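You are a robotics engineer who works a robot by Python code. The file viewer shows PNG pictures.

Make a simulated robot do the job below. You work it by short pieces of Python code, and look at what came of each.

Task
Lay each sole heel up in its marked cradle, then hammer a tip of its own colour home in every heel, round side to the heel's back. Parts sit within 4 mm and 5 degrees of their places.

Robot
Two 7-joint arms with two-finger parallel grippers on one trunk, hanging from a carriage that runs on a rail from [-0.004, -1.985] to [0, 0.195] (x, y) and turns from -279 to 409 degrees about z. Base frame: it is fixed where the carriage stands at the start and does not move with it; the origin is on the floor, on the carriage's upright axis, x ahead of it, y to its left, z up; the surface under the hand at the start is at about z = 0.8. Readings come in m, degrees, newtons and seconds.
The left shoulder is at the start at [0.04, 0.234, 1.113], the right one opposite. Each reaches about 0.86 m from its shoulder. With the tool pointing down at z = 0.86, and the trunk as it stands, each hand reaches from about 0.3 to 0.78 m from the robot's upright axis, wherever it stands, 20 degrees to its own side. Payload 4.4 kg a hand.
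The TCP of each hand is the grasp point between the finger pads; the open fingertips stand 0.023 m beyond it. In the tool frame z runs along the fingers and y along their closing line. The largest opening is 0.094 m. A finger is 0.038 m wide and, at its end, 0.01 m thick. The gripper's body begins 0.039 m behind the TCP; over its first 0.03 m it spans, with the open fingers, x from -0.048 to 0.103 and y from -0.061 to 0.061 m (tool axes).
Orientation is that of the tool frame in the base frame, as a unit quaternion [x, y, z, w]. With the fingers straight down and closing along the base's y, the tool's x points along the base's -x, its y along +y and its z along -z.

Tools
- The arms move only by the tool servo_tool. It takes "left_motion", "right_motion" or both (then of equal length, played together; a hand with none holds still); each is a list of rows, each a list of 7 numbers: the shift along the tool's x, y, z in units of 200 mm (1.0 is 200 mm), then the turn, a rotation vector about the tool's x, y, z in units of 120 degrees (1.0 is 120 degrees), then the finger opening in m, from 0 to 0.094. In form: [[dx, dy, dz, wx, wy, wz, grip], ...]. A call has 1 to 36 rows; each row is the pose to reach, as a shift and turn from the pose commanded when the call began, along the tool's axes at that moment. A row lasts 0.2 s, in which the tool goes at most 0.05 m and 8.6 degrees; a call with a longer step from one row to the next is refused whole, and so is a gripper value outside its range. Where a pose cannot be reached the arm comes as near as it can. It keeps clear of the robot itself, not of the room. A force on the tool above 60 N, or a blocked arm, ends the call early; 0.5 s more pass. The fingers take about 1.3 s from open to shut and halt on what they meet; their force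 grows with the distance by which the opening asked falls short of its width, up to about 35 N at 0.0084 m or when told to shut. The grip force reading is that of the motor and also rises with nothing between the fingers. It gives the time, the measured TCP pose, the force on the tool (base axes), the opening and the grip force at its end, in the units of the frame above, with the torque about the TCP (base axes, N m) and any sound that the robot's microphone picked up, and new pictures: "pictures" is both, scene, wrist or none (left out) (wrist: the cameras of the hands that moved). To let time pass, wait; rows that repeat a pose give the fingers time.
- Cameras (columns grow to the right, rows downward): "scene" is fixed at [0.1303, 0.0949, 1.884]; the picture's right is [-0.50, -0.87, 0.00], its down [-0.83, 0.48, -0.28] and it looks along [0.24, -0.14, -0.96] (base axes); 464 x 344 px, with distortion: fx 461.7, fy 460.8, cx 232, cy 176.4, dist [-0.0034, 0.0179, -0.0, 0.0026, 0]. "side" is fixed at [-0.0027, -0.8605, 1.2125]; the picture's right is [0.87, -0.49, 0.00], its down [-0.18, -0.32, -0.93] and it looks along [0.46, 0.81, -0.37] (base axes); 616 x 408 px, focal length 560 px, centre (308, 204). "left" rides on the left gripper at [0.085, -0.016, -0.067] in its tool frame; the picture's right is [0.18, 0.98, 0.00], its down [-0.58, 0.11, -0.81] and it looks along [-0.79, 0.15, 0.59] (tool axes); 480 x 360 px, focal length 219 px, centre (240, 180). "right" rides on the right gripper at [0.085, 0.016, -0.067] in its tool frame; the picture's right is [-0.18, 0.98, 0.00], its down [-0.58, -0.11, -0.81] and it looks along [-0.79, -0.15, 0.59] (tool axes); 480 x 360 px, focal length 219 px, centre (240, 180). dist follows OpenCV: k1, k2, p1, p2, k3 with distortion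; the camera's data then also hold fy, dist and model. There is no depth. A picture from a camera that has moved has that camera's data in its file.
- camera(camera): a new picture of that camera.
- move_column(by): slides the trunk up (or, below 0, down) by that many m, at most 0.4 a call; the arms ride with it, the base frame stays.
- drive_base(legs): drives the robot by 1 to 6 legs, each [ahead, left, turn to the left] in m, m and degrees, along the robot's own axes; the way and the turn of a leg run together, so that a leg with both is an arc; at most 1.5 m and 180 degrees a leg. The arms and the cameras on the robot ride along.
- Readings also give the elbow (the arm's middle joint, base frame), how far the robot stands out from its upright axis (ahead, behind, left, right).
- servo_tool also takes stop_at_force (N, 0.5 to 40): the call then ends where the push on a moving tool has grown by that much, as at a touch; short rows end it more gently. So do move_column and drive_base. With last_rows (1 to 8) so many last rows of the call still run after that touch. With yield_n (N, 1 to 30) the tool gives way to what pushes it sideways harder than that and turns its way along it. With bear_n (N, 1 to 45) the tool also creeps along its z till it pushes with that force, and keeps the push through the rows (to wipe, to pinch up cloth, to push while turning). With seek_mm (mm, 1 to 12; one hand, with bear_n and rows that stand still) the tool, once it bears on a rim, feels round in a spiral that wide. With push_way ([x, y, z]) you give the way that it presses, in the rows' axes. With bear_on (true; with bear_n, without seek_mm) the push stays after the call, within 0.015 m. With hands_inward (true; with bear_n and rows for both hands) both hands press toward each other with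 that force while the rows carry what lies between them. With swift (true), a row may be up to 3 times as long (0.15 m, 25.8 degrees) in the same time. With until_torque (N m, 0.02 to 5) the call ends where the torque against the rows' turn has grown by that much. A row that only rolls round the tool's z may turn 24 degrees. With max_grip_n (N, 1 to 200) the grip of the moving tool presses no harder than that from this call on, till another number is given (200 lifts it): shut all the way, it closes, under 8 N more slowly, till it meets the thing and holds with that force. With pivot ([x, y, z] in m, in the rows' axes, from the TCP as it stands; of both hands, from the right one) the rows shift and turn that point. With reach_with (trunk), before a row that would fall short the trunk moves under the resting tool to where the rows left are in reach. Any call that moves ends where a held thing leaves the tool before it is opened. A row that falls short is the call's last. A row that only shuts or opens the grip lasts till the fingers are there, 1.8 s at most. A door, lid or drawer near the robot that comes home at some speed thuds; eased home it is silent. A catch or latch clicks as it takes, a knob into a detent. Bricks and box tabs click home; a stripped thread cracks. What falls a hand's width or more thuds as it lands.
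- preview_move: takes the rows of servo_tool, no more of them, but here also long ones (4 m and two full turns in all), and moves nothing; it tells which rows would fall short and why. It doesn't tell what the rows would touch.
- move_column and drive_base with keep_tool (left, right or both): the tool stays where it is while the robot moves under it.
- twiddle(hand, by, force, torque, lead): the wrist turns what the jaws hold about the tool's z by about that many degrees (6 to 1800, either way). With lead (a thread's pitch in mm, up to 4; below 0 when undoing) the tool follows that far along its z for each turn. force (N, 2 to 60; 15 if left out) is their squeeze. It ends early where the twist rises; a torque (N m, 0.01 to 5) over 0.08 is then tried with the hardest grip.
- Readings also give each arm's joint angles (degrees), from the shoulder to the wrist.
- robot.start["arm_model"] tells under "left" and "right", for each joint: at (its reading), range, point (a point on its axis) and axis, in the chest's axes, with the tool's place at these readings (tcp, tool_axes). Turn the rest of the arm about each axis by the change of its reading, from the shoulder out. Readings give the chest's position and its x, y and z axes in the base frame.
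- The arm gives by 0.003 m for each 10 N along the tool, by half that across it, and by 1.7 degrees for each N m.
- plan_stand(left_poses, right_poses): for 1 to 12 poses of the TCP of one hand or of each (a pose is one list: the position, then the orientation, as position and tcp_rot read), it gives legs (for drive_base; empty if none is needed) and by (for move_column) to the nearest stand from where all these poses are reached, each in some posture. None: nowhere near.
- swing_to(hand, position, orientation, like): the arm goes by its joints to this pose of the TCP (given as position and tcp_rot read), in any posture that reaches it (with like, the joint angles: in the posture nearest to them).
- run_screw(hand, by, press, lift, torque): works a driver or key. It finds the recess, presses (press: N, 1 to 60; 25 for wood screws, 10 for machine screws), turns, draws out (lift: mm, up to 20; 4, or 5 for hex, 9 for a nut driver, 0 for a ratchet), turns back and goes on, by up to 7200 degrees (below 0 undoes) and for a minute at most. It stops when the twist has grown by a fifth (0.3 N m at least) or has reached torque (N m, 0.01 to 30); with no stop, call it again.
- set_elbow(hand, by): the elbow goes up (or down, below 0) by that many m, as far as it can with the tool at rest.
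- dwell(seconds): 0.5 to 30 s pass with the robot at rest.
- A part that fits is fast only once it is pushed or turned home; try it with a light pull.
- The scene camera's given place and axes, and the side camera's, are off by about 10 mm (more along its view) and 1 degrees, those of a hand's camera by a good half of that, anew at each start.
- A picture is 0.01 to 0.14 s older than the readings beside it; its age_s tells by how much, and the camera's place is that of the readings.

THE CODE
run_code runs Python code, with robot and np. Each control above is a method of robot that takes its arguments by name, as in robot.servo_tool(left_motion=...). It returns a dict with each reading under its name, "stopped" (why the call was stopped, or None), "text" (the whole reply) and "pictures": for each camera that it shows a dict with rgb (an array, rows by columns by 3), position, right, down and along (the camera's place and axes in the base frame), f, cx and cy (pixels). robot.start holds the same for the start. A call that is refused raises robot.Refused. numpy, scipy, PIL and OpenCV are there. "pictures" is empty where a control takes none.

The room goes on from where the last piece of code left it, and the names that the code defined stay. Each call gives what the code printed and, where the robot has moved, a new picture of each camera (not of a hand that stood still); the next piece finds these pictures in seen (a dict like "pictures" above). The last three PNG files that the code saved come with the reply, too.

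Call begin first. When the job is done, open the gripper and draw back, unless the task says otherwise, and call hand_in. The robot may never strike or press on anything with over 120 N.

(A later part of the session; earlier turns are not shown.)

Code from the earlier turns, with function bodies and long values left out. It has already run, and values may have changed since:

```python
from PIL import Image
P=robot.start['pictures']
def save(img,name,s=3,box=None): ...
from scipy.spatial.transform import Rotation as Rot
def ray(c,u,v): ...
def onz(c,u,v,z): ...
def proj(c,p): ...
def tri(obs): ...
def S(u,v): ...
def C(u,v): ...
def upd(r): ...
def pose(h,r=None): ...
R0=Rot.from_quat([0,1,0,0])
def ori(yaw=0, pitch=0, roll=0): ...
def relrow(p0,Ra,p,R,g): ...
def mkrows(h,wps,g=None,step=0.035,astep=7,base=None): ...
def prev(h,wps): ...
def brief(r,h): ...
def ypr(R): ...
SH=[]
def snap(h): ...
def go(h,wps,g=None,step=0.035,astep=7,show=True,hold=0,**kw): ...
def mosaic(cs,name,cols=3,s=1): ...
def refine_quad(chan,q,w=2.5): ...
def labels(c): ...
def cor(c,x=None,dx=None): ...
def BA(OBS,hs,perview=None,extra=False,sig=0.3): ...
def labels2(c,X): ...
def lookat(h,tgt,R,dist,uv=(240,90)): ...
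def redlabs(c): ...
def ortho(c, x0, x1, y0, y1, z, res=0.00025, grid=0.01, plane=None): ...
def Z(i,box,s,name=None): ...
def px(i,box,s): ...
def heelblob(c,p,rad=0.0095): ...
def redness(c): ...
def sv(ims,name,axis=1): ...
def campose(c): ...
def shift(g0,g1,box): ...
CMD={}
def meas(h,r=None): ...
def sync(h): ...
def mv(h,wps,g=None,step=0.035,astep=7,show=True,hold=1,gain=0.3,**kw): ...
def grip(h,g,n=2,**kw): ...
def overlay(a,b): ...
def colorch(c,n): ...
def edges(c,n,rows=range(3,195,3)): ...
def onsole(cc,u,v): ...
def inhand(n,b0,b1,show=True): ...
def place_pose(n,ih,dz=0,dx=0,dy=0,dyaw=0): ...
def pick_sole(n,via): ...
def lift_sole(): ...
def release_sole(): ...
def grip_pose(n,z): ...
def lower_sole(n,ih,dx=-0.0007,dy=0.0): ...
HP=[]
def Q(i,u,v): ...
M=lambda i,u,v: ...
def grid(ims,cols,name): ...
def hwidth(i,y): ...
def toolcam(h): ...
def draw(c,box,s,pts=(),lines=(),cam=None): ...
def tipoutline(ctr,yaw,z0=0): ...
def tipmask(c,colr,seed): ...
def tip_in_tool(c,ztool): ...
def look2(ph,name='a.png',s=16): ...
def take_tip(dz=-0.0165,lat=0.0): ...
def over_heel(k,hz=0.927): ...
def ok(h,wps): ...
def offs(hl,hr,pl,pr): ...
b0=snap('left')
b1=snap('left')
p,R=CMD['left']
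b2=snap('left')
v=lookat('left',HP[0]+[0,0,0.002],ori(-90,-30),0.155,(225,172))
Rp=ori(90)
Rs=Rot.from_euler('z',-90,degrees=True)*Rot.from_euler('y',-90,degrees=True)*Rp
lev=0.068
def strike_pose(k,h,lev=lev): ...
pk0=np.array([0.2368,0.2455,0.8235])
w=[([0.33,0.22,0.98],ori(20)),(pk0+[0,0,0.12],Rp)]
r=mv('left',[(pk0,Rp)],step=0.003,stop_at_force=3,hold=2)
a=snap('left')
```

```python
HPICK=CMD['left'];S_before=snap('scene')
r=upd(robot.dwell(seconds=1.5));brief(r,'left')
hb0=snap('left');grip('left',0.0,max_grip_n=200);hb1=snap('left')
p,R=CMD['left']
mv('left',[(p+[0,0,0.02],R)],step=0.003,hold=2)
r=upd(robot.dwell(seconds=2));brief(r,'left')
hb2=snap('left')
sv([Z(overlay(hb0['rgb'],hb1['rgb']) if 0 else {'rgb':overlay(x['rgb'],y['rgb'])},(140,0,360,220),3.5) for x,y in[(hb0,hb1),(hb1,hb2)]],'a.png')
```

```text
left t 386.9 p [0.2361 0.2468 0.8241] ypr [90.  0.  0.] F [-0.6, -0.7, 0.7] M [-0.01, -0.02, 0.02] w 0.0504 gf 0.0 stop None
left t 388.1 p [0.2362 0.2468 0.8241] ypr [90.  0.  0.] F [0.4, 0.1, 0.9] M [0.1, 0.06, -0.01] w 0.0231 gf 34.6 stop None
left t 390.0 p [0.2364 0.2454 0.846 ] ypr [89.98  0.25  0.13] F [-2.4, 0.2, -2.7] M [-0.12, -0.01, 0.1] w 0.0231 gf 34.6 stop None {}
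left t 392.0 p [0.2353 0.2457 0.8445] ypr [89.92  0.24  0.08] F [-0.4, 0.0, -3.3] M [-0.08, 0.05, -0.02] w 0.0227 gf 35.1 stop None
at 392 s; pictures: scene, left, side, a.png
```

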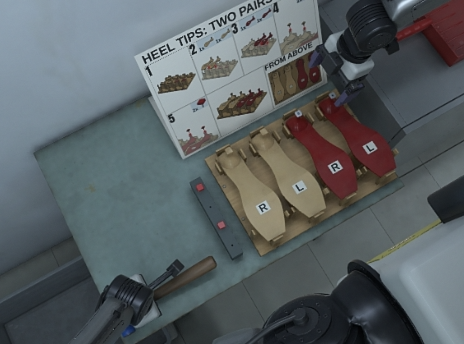

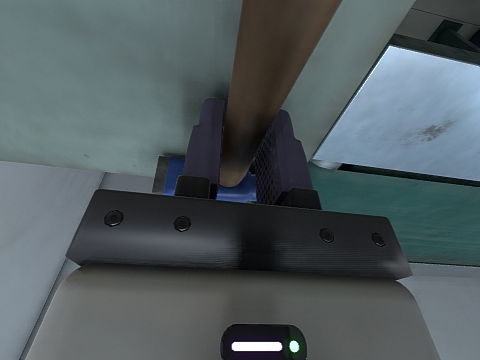

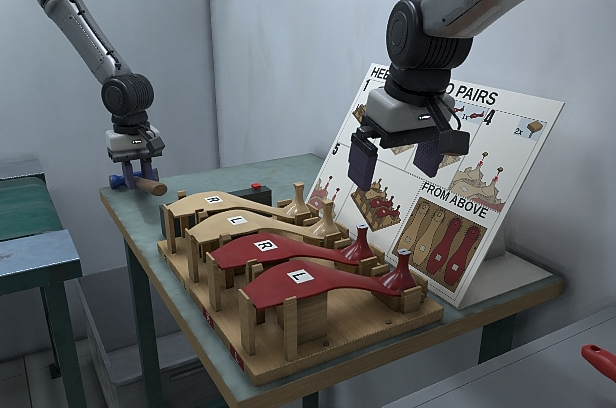

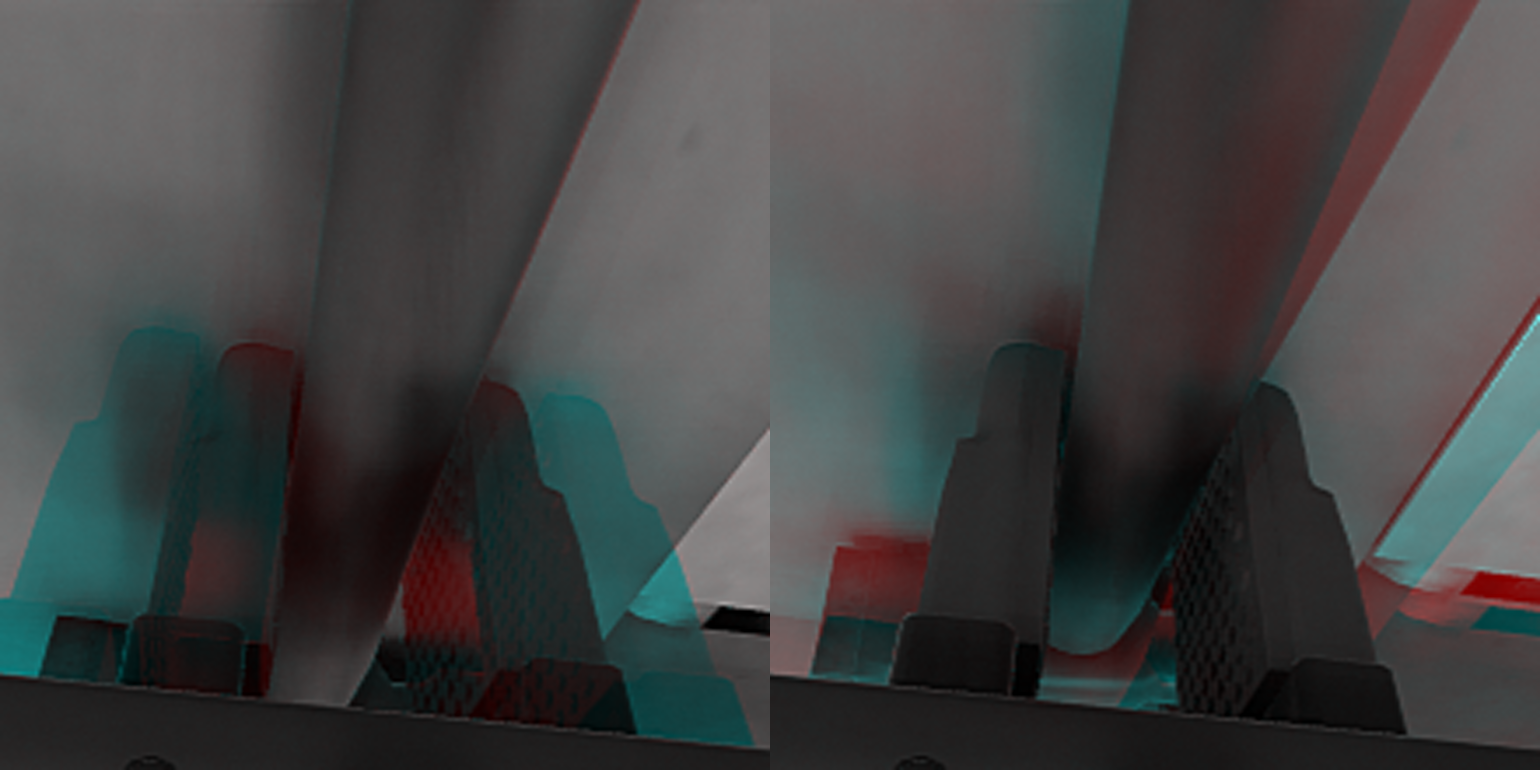

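```python
p,R=HPICK
r=mv('left',[(p+[0,0,0.0005],R)],step=0.002,stop_at_force=12,hold=2)
grip('left',0.04,n=2)
a=snap('left')
print('table corner',onz(cor(SH[104]),305,15,0.799),onz(cor(SH[107]),128,20,0.799),onz(cor(SH[107]),130,80,0.799))
Image.fromarray(ortho(a,0.18,0.31,0.18,0.34,0.8135,res=0.0002)).save('a.png')
save(overlay(hb0['rgb'],a['rgb']),'b.png',3,(140,0,360,220))
```

```text
left t 394.8 p [0.2364 0.2452 0.8245] ypr [90.01 -0.08  0.17] F [0.7, -1.3, -0.6] M [0.06, 0.13, 0.05] w 0.023 gf 34.8 stop None {}
left t 395.8 p [0.2365 0.245  0.8231] ypr [90.    0.    0.16] F [-0.5, -0.7, 1.2] M [0.05, 0.0, 0.0] w 0.0401 gf 0.1 stop None
table corner [0.173  0.3317 0.799 ] [0.1748 0.2678 0.799 ] [0.1718 0.2206 0.799 ]
at 396 s; pictures: scene, left, side, a.png, b.png
```

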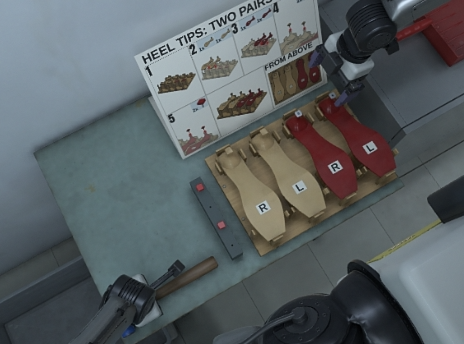

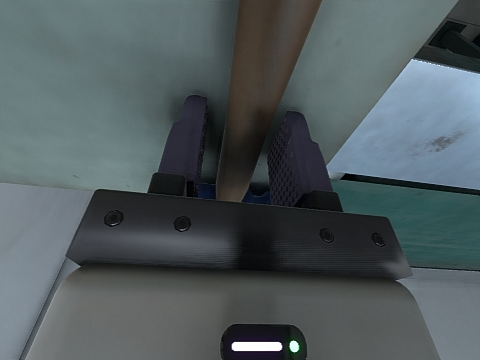

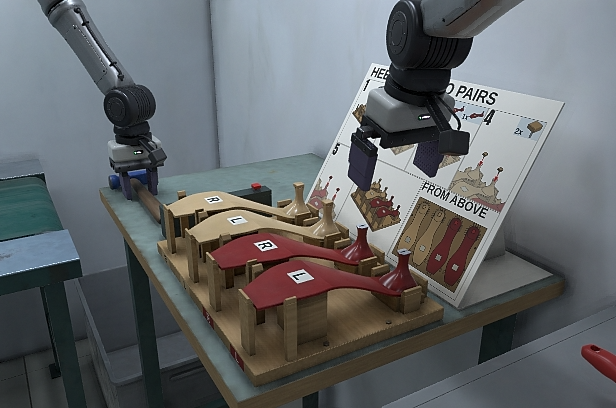

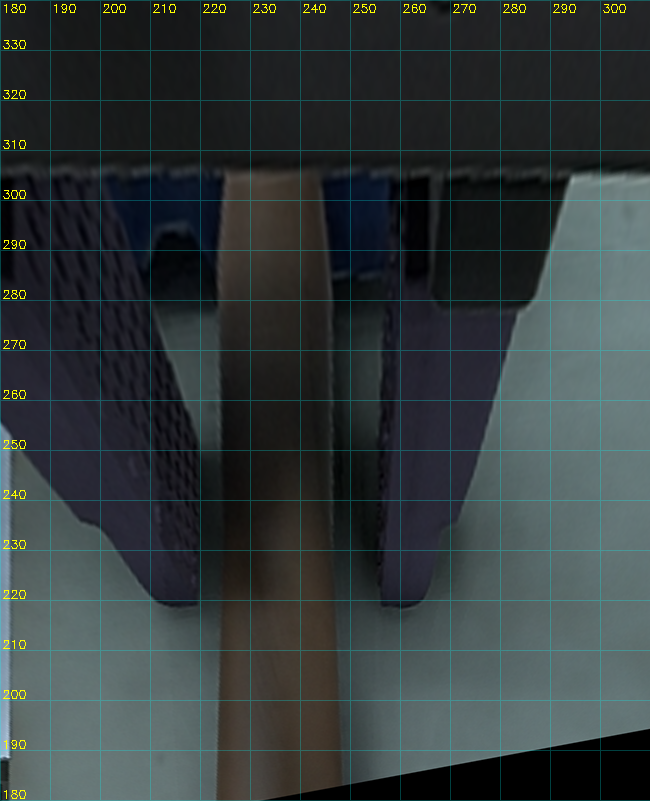

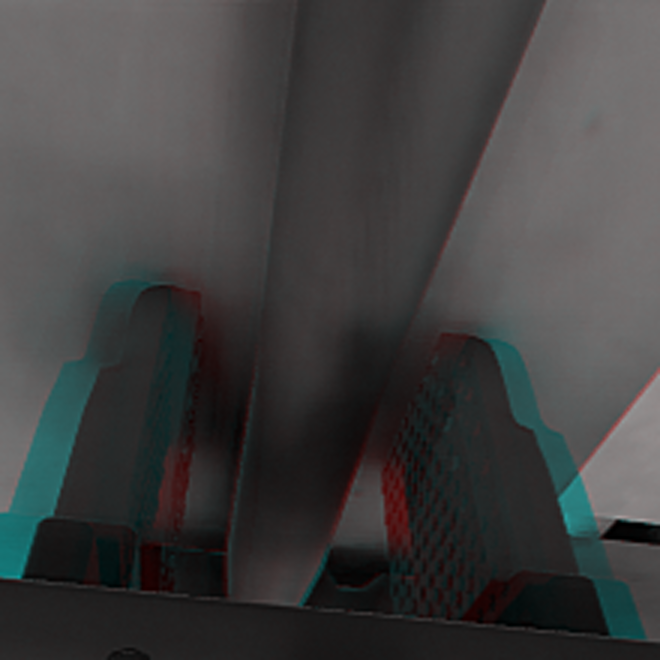

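```python
p=np.array([0.2358,0.2605,0.8237])
mv('left',[(p+[0,-0.012,0.002],Rp),(p,Rp)],step=0.003,stop_at_force=4,hold=2)
HPICK=CMD['left']
hb0=snap('left');grip('left',0.0,max_grip_n=200);hb1=snap('left')
p,R=CMD['left']
mv('left',[(p+[0,0,0.012],R)],step=0.002,hold=2)
r=upd(robot.dwell(seconds=2));brief(r,'left')
hb2=snap('left')
sv([Z({'rgb':overlay(x['rgb'],y['rgb'])},(140,0,360,220),3.5) for x,y in[(hb0,hb1),(hb1,hb2)]],'a.png')
```

```text
left t 397.8 p [0.2373 0.2587 0.8235] ypr [90.   -0.12  0.17] F [1.0, 0.1, 0.2] M [0.02, 0.04, 0.0] w 0.0401 gf 0.1 stop None {}
left t 399.0 p [0.2369 0.2596 0.8241] ypr [90.    0.    0.16] F [-1.1, -0.5, 1.7] M [-0.1, 0.12, -0.09] w 0.0224 gf 35.7 stop None
left t 400.7 p [0.2353 0.2608 0.836 ] ypr [89.93  0.03  0.19] F [0.5, 0.1, -4.1] M [-0.07, 0.05, -0.04] w 0.0224 gf 34.6 stop None {}
left t 402.7 p [0.2346 0.2603 0.8359] ypr [89.84  0.08  0.24] F [1.1, 0.9, -2.7] M [-0.05, 0.06, -0.05] w 0.0225 gf 34.5 stop None
at 403 s; pictures: scene, left, side, a.png
```

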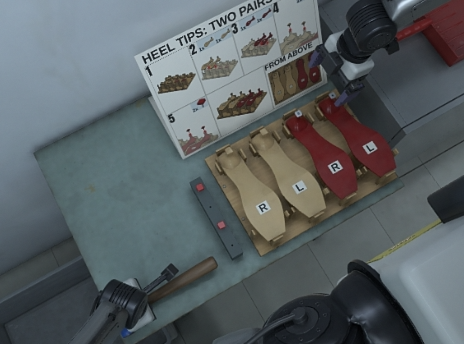

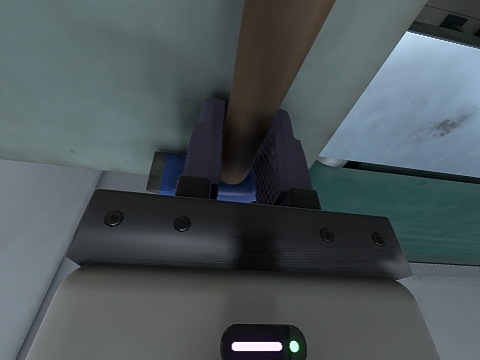

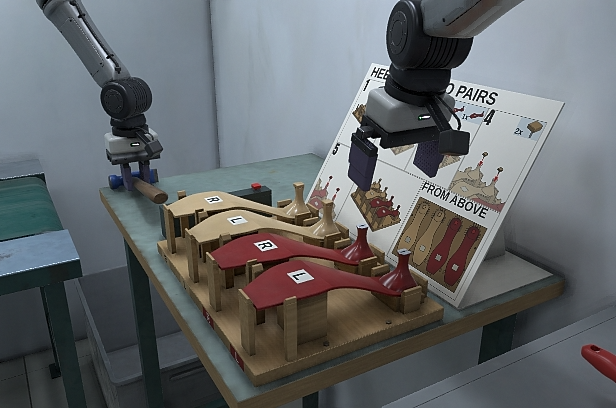

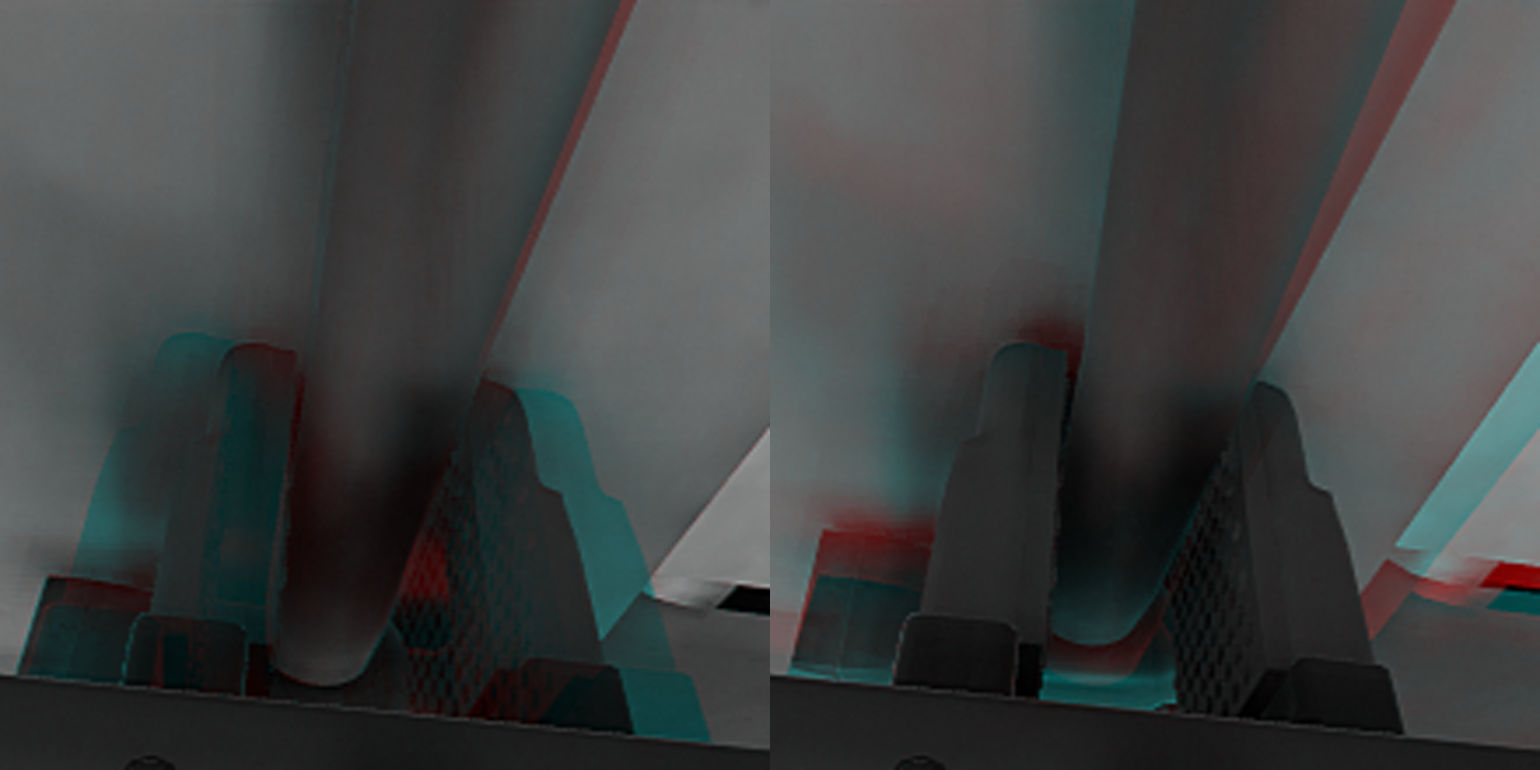

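```python
p,R=HPICK
r=mv('left',[(p+[0,0,0.0005],R)],step=0.002,stop_at_force=12,hold=2)
grip('left',0.04,n=2)
print(tri([(cor(SH[106]),366,43),(cor(hb1),408,58) if 0 else (cor(hb2),409,33),(cor(SH[107]),97,50)]))
sd2=dict(P['side']);sd2['h']='side'
print(tri([(cor(SH[106]),366,43),(cor(hb2),409,33),(cor(sd2),77,257)]))
print(tri([(cor(SH[106]),331,146),(cor(hb2),320,157),(cor(sd2),68,230)]))
Z(106,(280,0,480,220),4,'a.png');Z(snap('side'),(0,120,200,400),4,'b.png');
```

```text
left t 404.5 p [0.2354 0.259  0.8245] ypr [90.13 -0.38  0.08] F [-0.2, -0.9, 0.6] M [0.1, 0.01, 0.01] w 0.0228 gf 35.2 stop None {}
left t 405.9 p [0.2354 0.2597 0.8258] ypr [89.92 -0.24 -0.08] F [-1.4, -0.4, 0.1] M [0.05, -0.04, -0.02] w 0.0395 gf 0.0 stop None
(array([0.1011, 0.2267, 0.7044]), [1.53, 2.05, 1.05])
(array([0.0913, 0.2292, 0.6961]), [6.13, 1.21, 7.26])
(array([0.0872, 0.3789, 0.7036]), [12.87, 11.66, 3.95])
at 406 s; pictures: scene, left, side, a.png, b.png
```

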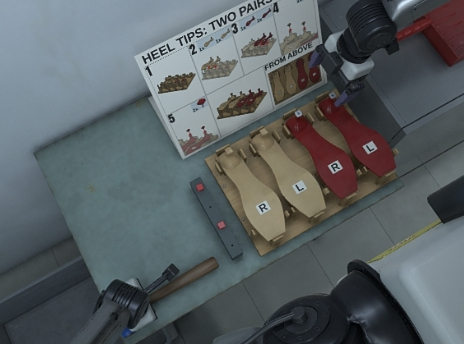

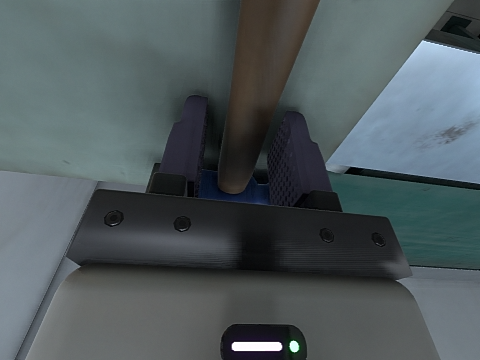

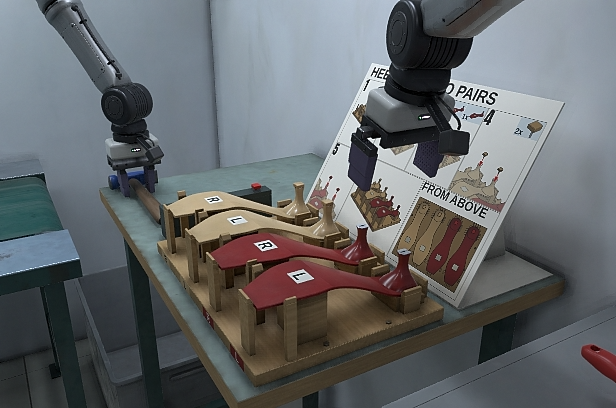

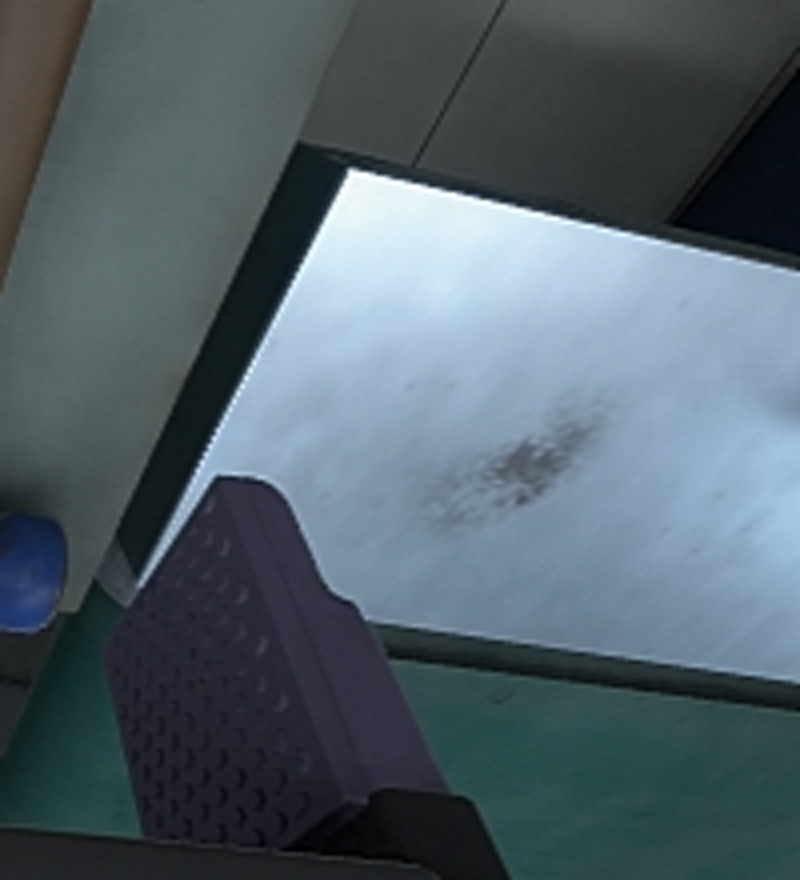

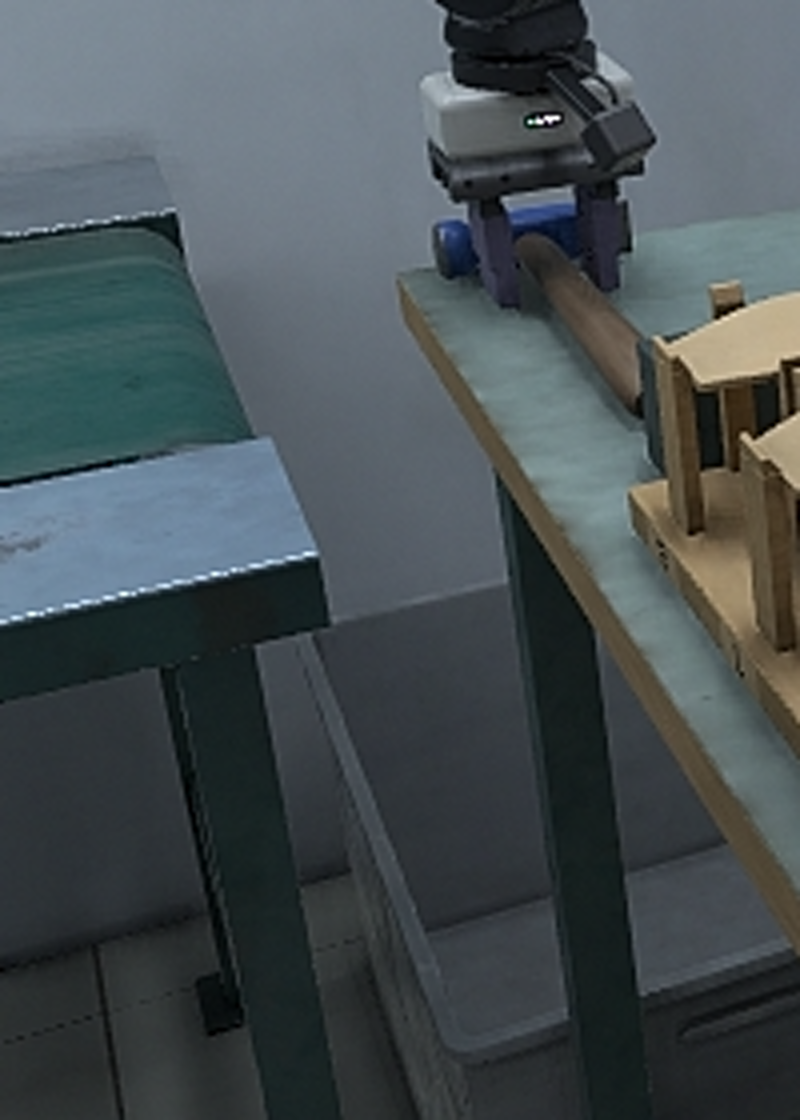

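```python
p=np.array([0.2358,0.2455,0.8237])
mv('left',[(p+[0,0.008,0.002],Rp),(p,Rp)],step=0.003,stop_at_force=4,hold=2)
a=snap('left');Image.fromarray(ortho(a,0.18,0.31,0.18,0.34,0.8135,res=0.0002)).save('a.png')
def tip_pose(phi,p0,extra=0.0):
    piv=np.array([p0[0]-0.0450,p0[1],0.799]);Q=Rot.from_euler('y',-phi,degrees=True)
    return piv+Q.apply(p0-piv)+[0,0,extra],Q*Rp
R90=Rot.from_euler('y',-90,degrees=True)*Rp
w=[tip_pose(f,p) for f in(20,40,60,78)]+[(tip_pose(78,p)[0]+[0.01,0,0.05],R90),([0.25,0.24,1.0],R90),([0.33,0.15,1.03],Rot.from_euler('z',-45,degrees=True)*R90),([0.36,0.03,1.03],Rs),strike_pose(0,0.1),strike_pose(0,-0.01),strike_pose(1,0.1),strike_pose(1,-0.01)]
for x in w[:4]: print(x[0])
print(ok('left',w))
```

```text
left t 407.7 p [0.2364 0.2463 0.8248] ypr [90.02 -0.24 -0.05] F [0.2, 0.2, -0.1] M [-0.02, 0.01, -0.03] w 0.0395 gf 0.0 stop None {}
[0.2246 0.2455 0.8376]
[0.2094 0.2455 0.8468]
[0.1919 0.2455 0.8503]
[0.176  0.2455 0.8482]
True
at 408 s; pictures: scene, left, side, a.png
```

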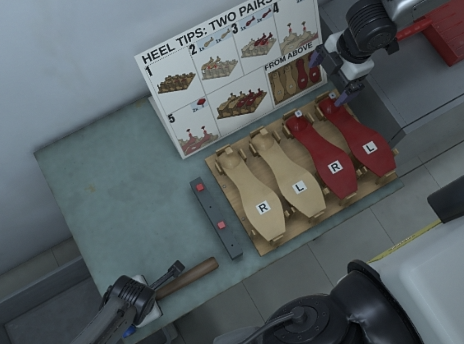

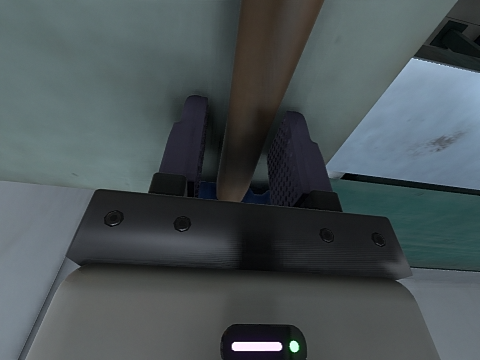

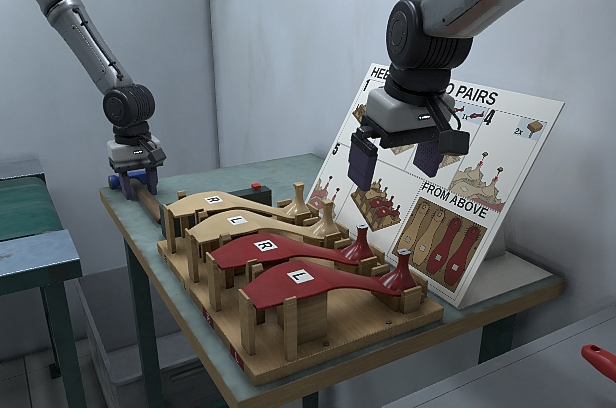

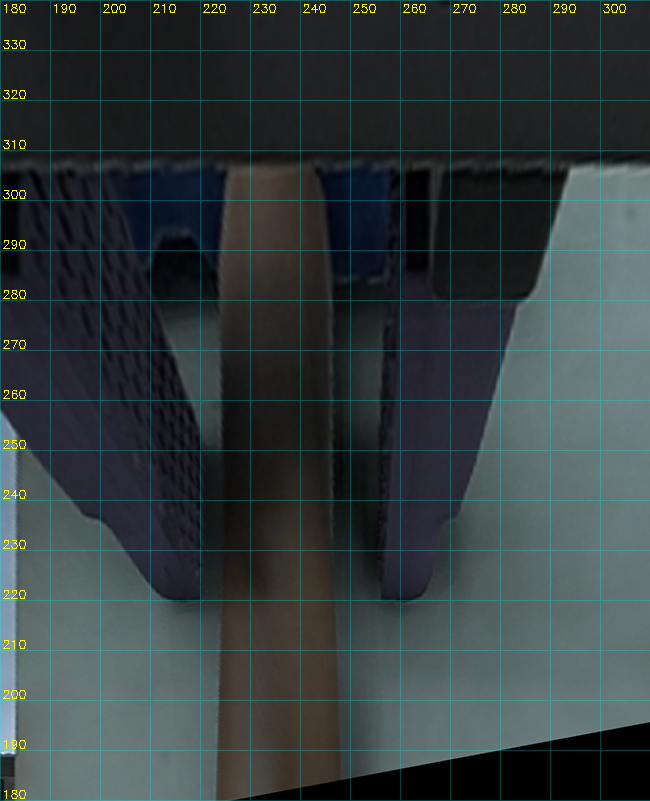

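```python
grip('left',0.0,max_grip_n=200);hb1=snap('left')
HPICK=(CMD['left'][0].copy(),CMD['left'][1]);p0=HPICK[0];print(p0)
r=mv('left',[tip_pose(f,p0,0.0003) for f in np.arange(2,41,2)],stop_at_force=10,hold=2,gain=0)
hb2=snap('left')
sv([Z({'rgb':overlay(x['rgb'],y['rgb'])},(140,0,360,220),3.5) for x,y in[(hb1,hb2)]],'a.png')
Z(snap('side'),(20,90,200,240),6,'b.png');
```

```text
left t 408.9 p [0.2349 0.2469 0.8259] ypr [90.   -0.08 -0.41] F [0.7, 0.4, -0.7] M [0.08, 0.1, -0.07] w 0.023 gf 35.0 stop None
[0.236  0.2457 0.824 ]
left t 413.5 p [0.2099 0.2463 0.8464] ypr [ 89.61  -0.03 -40.12] F [0.9, -1.4, 0.1] M [0.1, 0.02, -0.12] w 0.023 gf 34.8 stop None {}
at 414 s; pictures: scene, left, side, a.png, b.png
```

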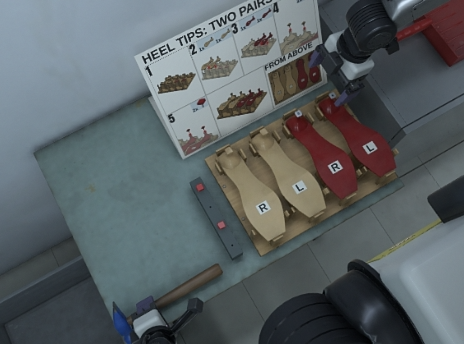

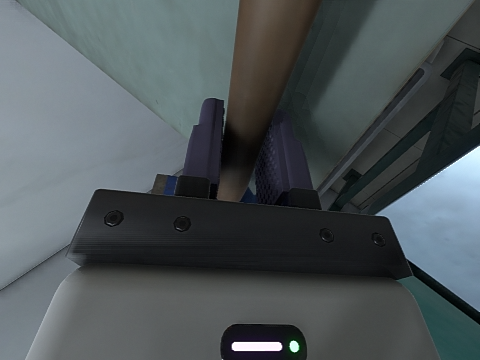

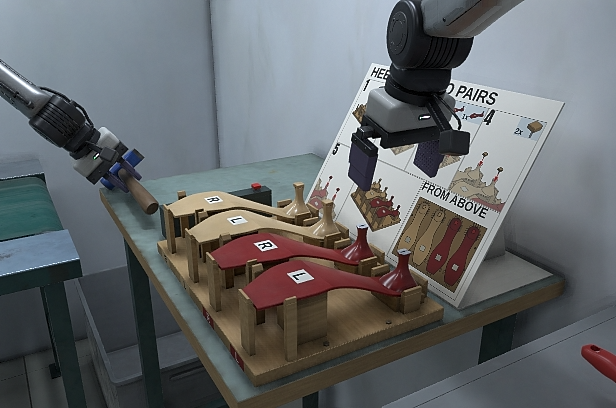

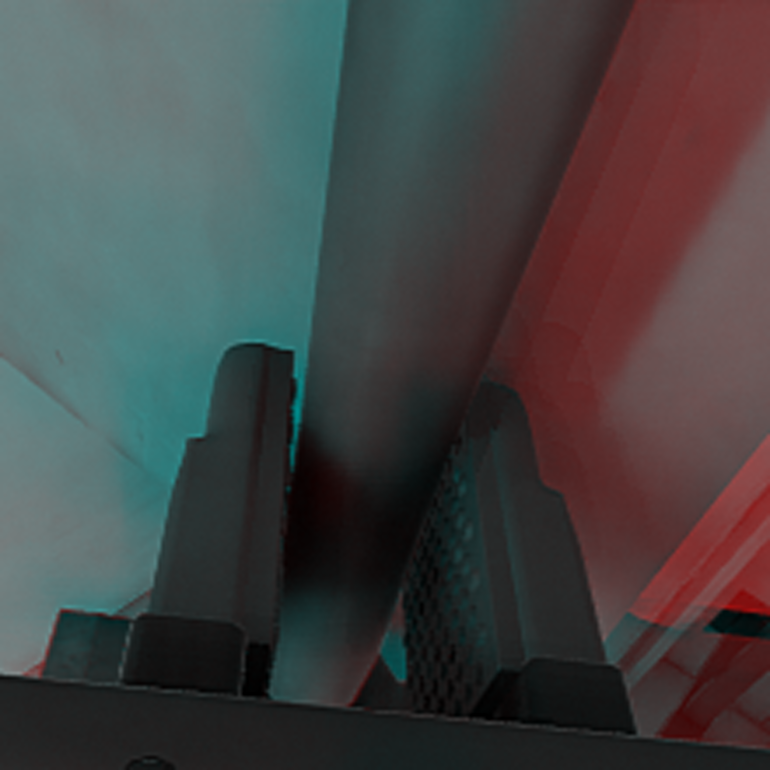

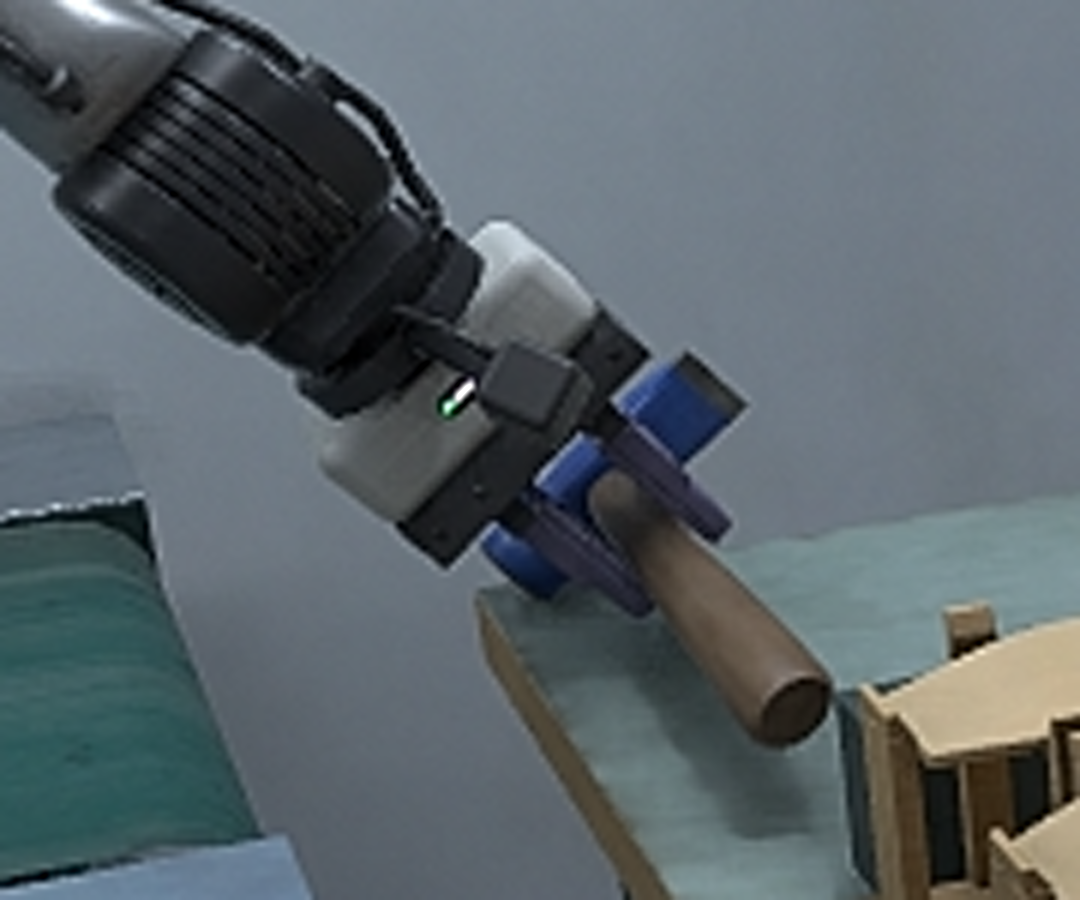

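```python
r=mv('left',[tip_pose(f,p0,0.0012) for f in np.arange(42,77,2)],stop_at_force=10,hold=2,gain=0)
if not r['stopped']:
    p,R=CMD['left']
    r=mv('left',[(p+[0.002,0,0.012],tip_pose(84,p0)[1]),(p+[0.01,0,0.04],R90),(p+[0.05,0,0.12],R90)],step=0.008,astep=3,hold=2)
    r=upd(robot.dwell(seconds=2));brief(r,'left');print(r['left_elbow'],r['left_joint angles'])
hb3=snap('left')
sv([Z({'rgb':overlay(x['rgb'],y['rgb'])},(140,0,360,220),3.5) for x,y in[(hb1,hb3)]],'a.png')
Z(snap('side'),(20,20,220,200),5,'b.png');
```

```text
left t 417.7 p [0.1776 0.2454 0.8493] ypr [ 89.63  -0.56 -76.23] F [0.7, -1.3, 2.1] M [0.2, -0.02, -0.03] w 0.023 gf 35.0 stop None {}
left t 422.0 p [0.2274 0.2461 0.9695] ypr [179.23  89.08 -89.46] F [0.7, -0.6, -4.6] M [-0.19, 0.03, 0.0] w 0.023 gf 34.6 stop None {}
left t 424.0 p [0.2274 0.2477 0.97  ] ypr [171.96  81.78 -89.6 ] F [0.4, -0.6, -4.4] M [-0.21, 0.05, 0.02] w 0.023 gf 35.0 stop None
[-0.2069, 0.1246, 1.0987] [-46.9, 11.4, 27.1, 110.1, -22.3, 28.5, 137.6]
at 424 s; pictures: scene, left, side, a.png, b.png
```

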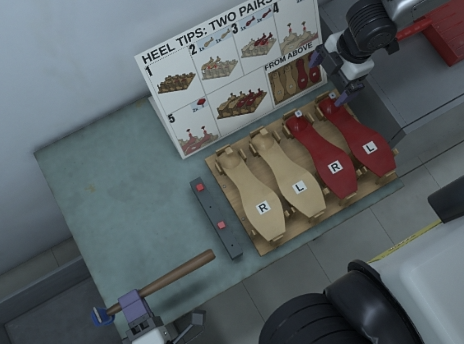

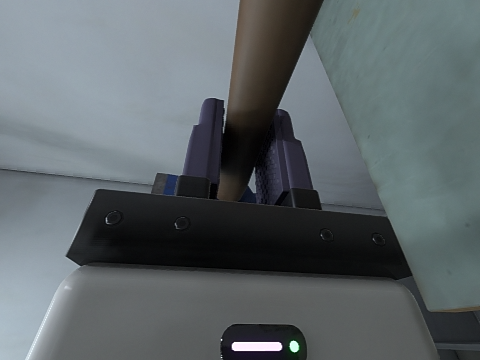

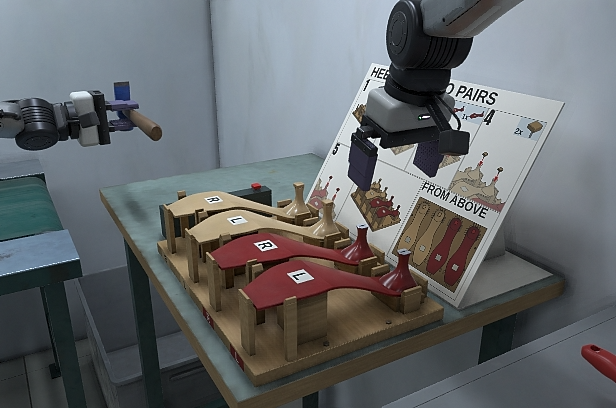

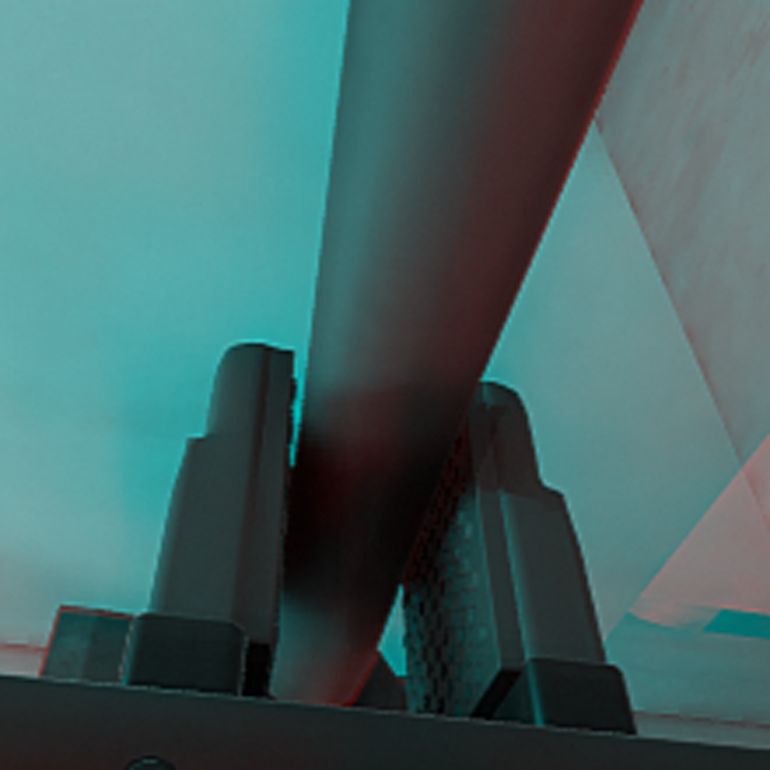

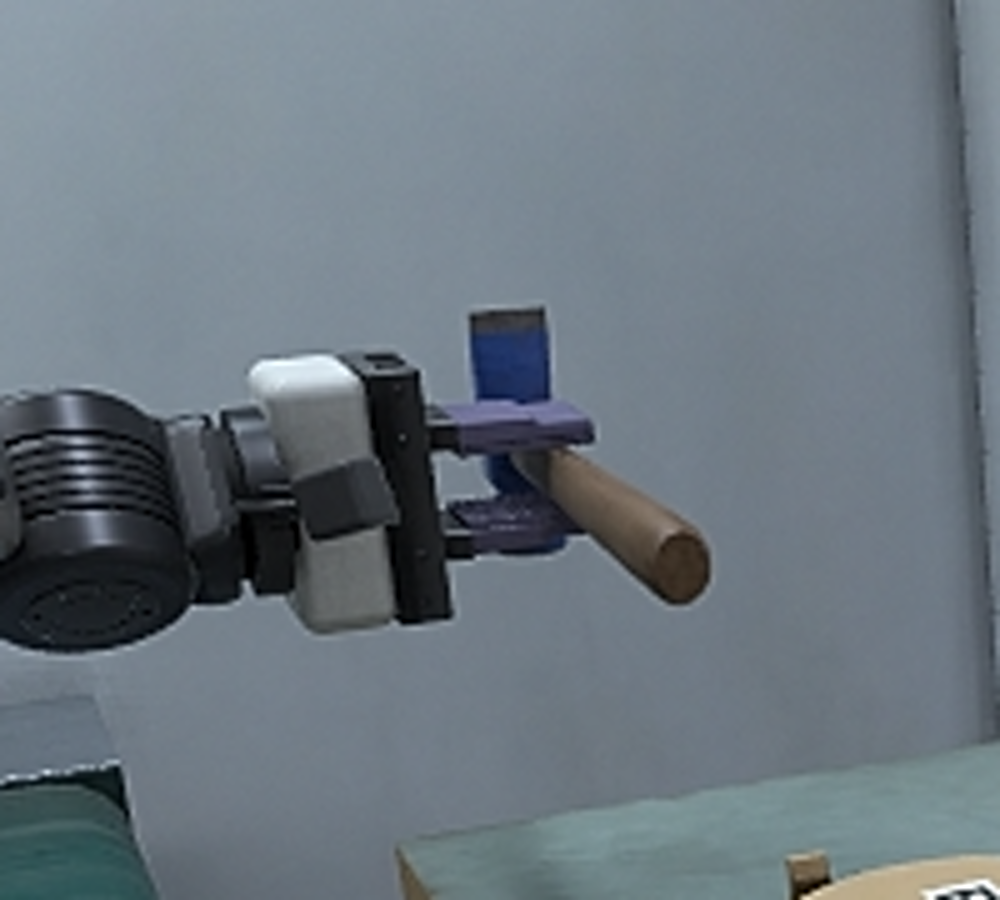

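```python
def ypr(R):
    M=R.as_matrix()
    if abs(M[2,2])<0.3:
        return np.round([np.degrees(np.arctan2(-M[1,0],-M[0,0])),np.degrees(np.arcsin(-M[2,0])),np.degrees(np.arcsin(-M[2,2]))],2) # handle heading, head-up angle, wrist-up angle
    a=(R*R0.inv()).as_euler('ZXY',degrees=True); return np.round([a[0],a[2],a[1]],2)
RH=lambda yaw:Rot.from_euler('z',yaw,degrees=True)*Rs
w=[([0.33,0.2,1.03],RH(60)),([0.37,0.08,1.03],RH(15)),strike_pose(0,0.09)]
if ok('left',w+[strike_pose(0,-0.01)]):
    r=mv('left',w,step=0.02,astep=4,hold=2);print(r['left_elbow'],r['left_joint angles'])
Z(snap('side'),(120,20,400,260),4,'b.png');
```

```text
left t 430.3 p [ 0.3612 -0.065   1.027 ] ypr [-0.04 -0.21  0.37] F [-0.7, 0.1, -4.5] M [0.09, 0.21, -0.03] w 0.023 gf 34.8 stop None {}
[0.1277, 0.3056, 1.1235] [15.1, 50.0, -51.2, 106.1, -34.5, 46.0, 162.4]
at 430 s; pictures: scene, left, side, b.png
```

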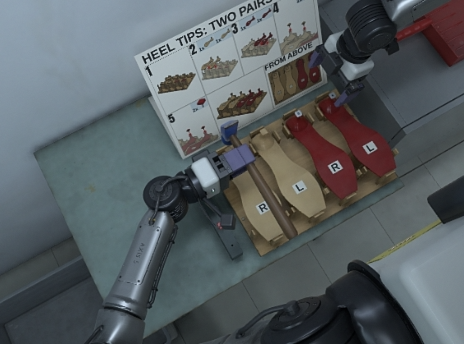

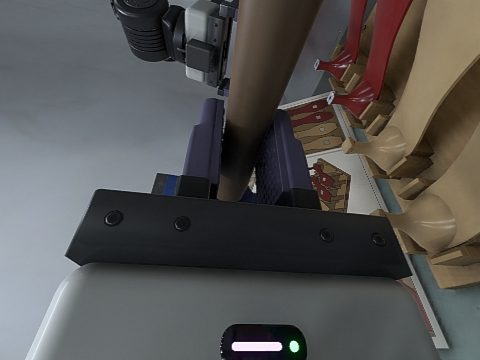

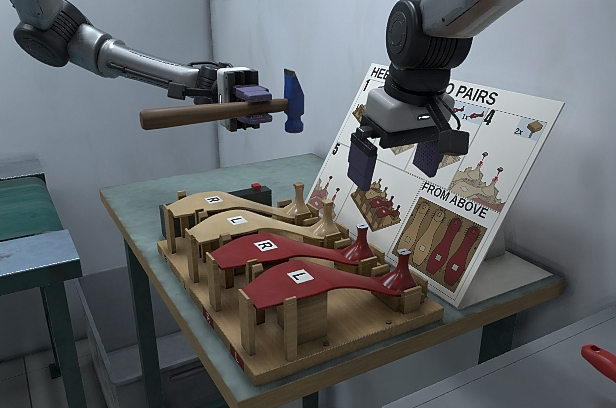

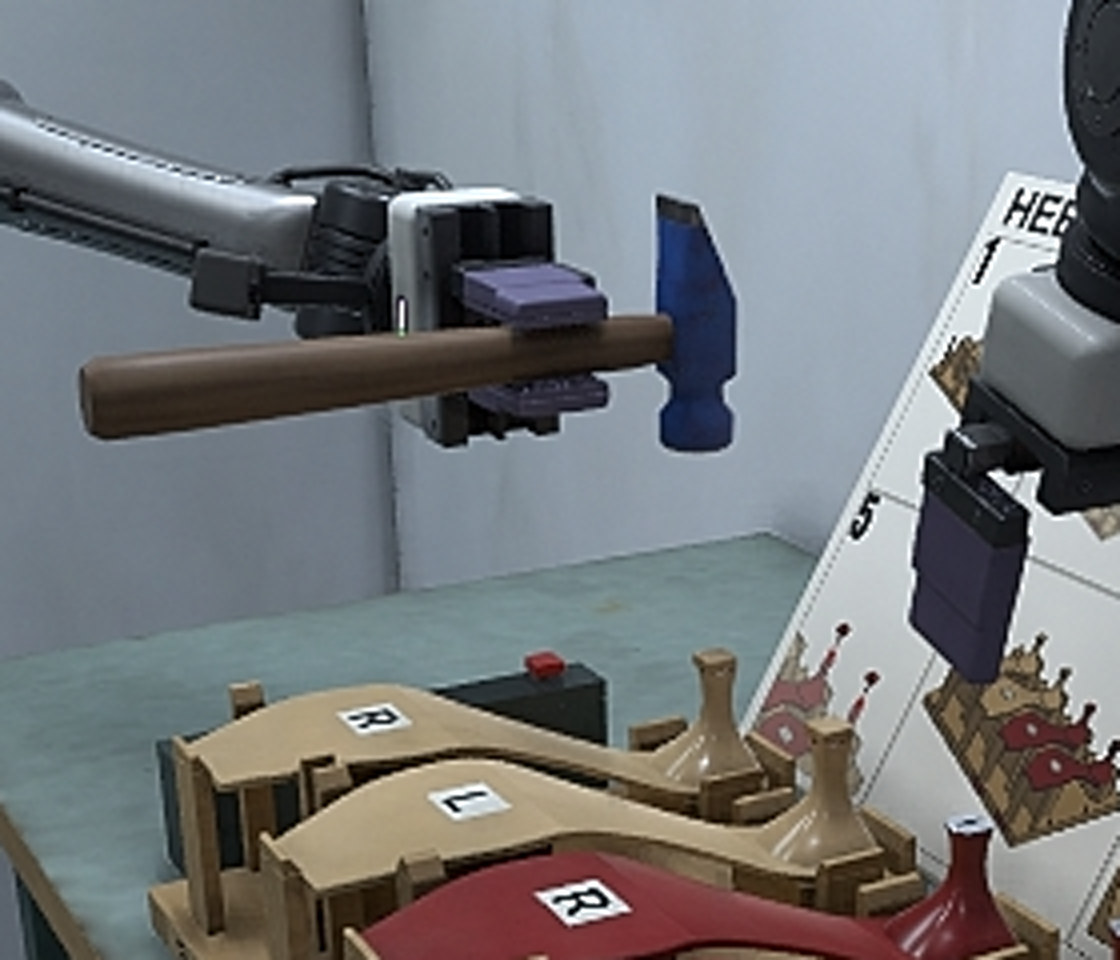

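```python
r=mv('left',[strike_pose(0,0.05)],step=0.012,hold=1)
r=mv('left',[strike_pose(0,0.015)],step=0.004,stop_at_force=3,hold=2);print(r['left_elbow'],r['left_joint angles'])
tg=HP[0]+[0,0,0.025]
v1=lookat('right',tg,ori(50,-15),0.24,(250,170));v2=lookat('right',tg,ori(90,-22),0.20,(250,175));print(v1[0],v2[0])
w=[([0.38,-0.27,0.99],ori(60,-15)),v1]
if ok('right',w): mv('right',w,step=0.02,hold=3)
a=snap('right');save(a['rgb'][::-1,::-1],'a.png',5,(120,120,380,270))
```

```text
left t 431.6 p [ 0.3613 -0.0634  0.9877] ypr [ 0.01 -0.04  0.05] F [-0.4, -0.7, -5.4] M [0.04, 0.2, 0.0] w 0.023 gf 34.9 stop None {}
left t 434.0 p [ 0.3633 -0.0654  0.9539] ypr [-0.    0.01  0.  ] F [-0.5, -0.4, -4.3] M [0.04, 0.22, 0.02] w 0.023 gf 35.3 stop None {}
[0.1248, 0.2734, 1.0944] [13.3, 43.5, -52.4, 92.7, -33.9, 52.6, 153.4]
[ 0.3485 -0.1617  0.9649] [ 0.4265 -0.1637  0.934 ]
right t 436.9 p [ 0.3474 -0.1618  0.9641] ypr [ 49.97 -14.72   0.19] F [0.5, -0.4, -0.4] M [-0.01, 0.0, 0.0] w 0.0941 gf 0.1 stop None {}
at 437 s; pictures: scene, right, left, side, a.png
```

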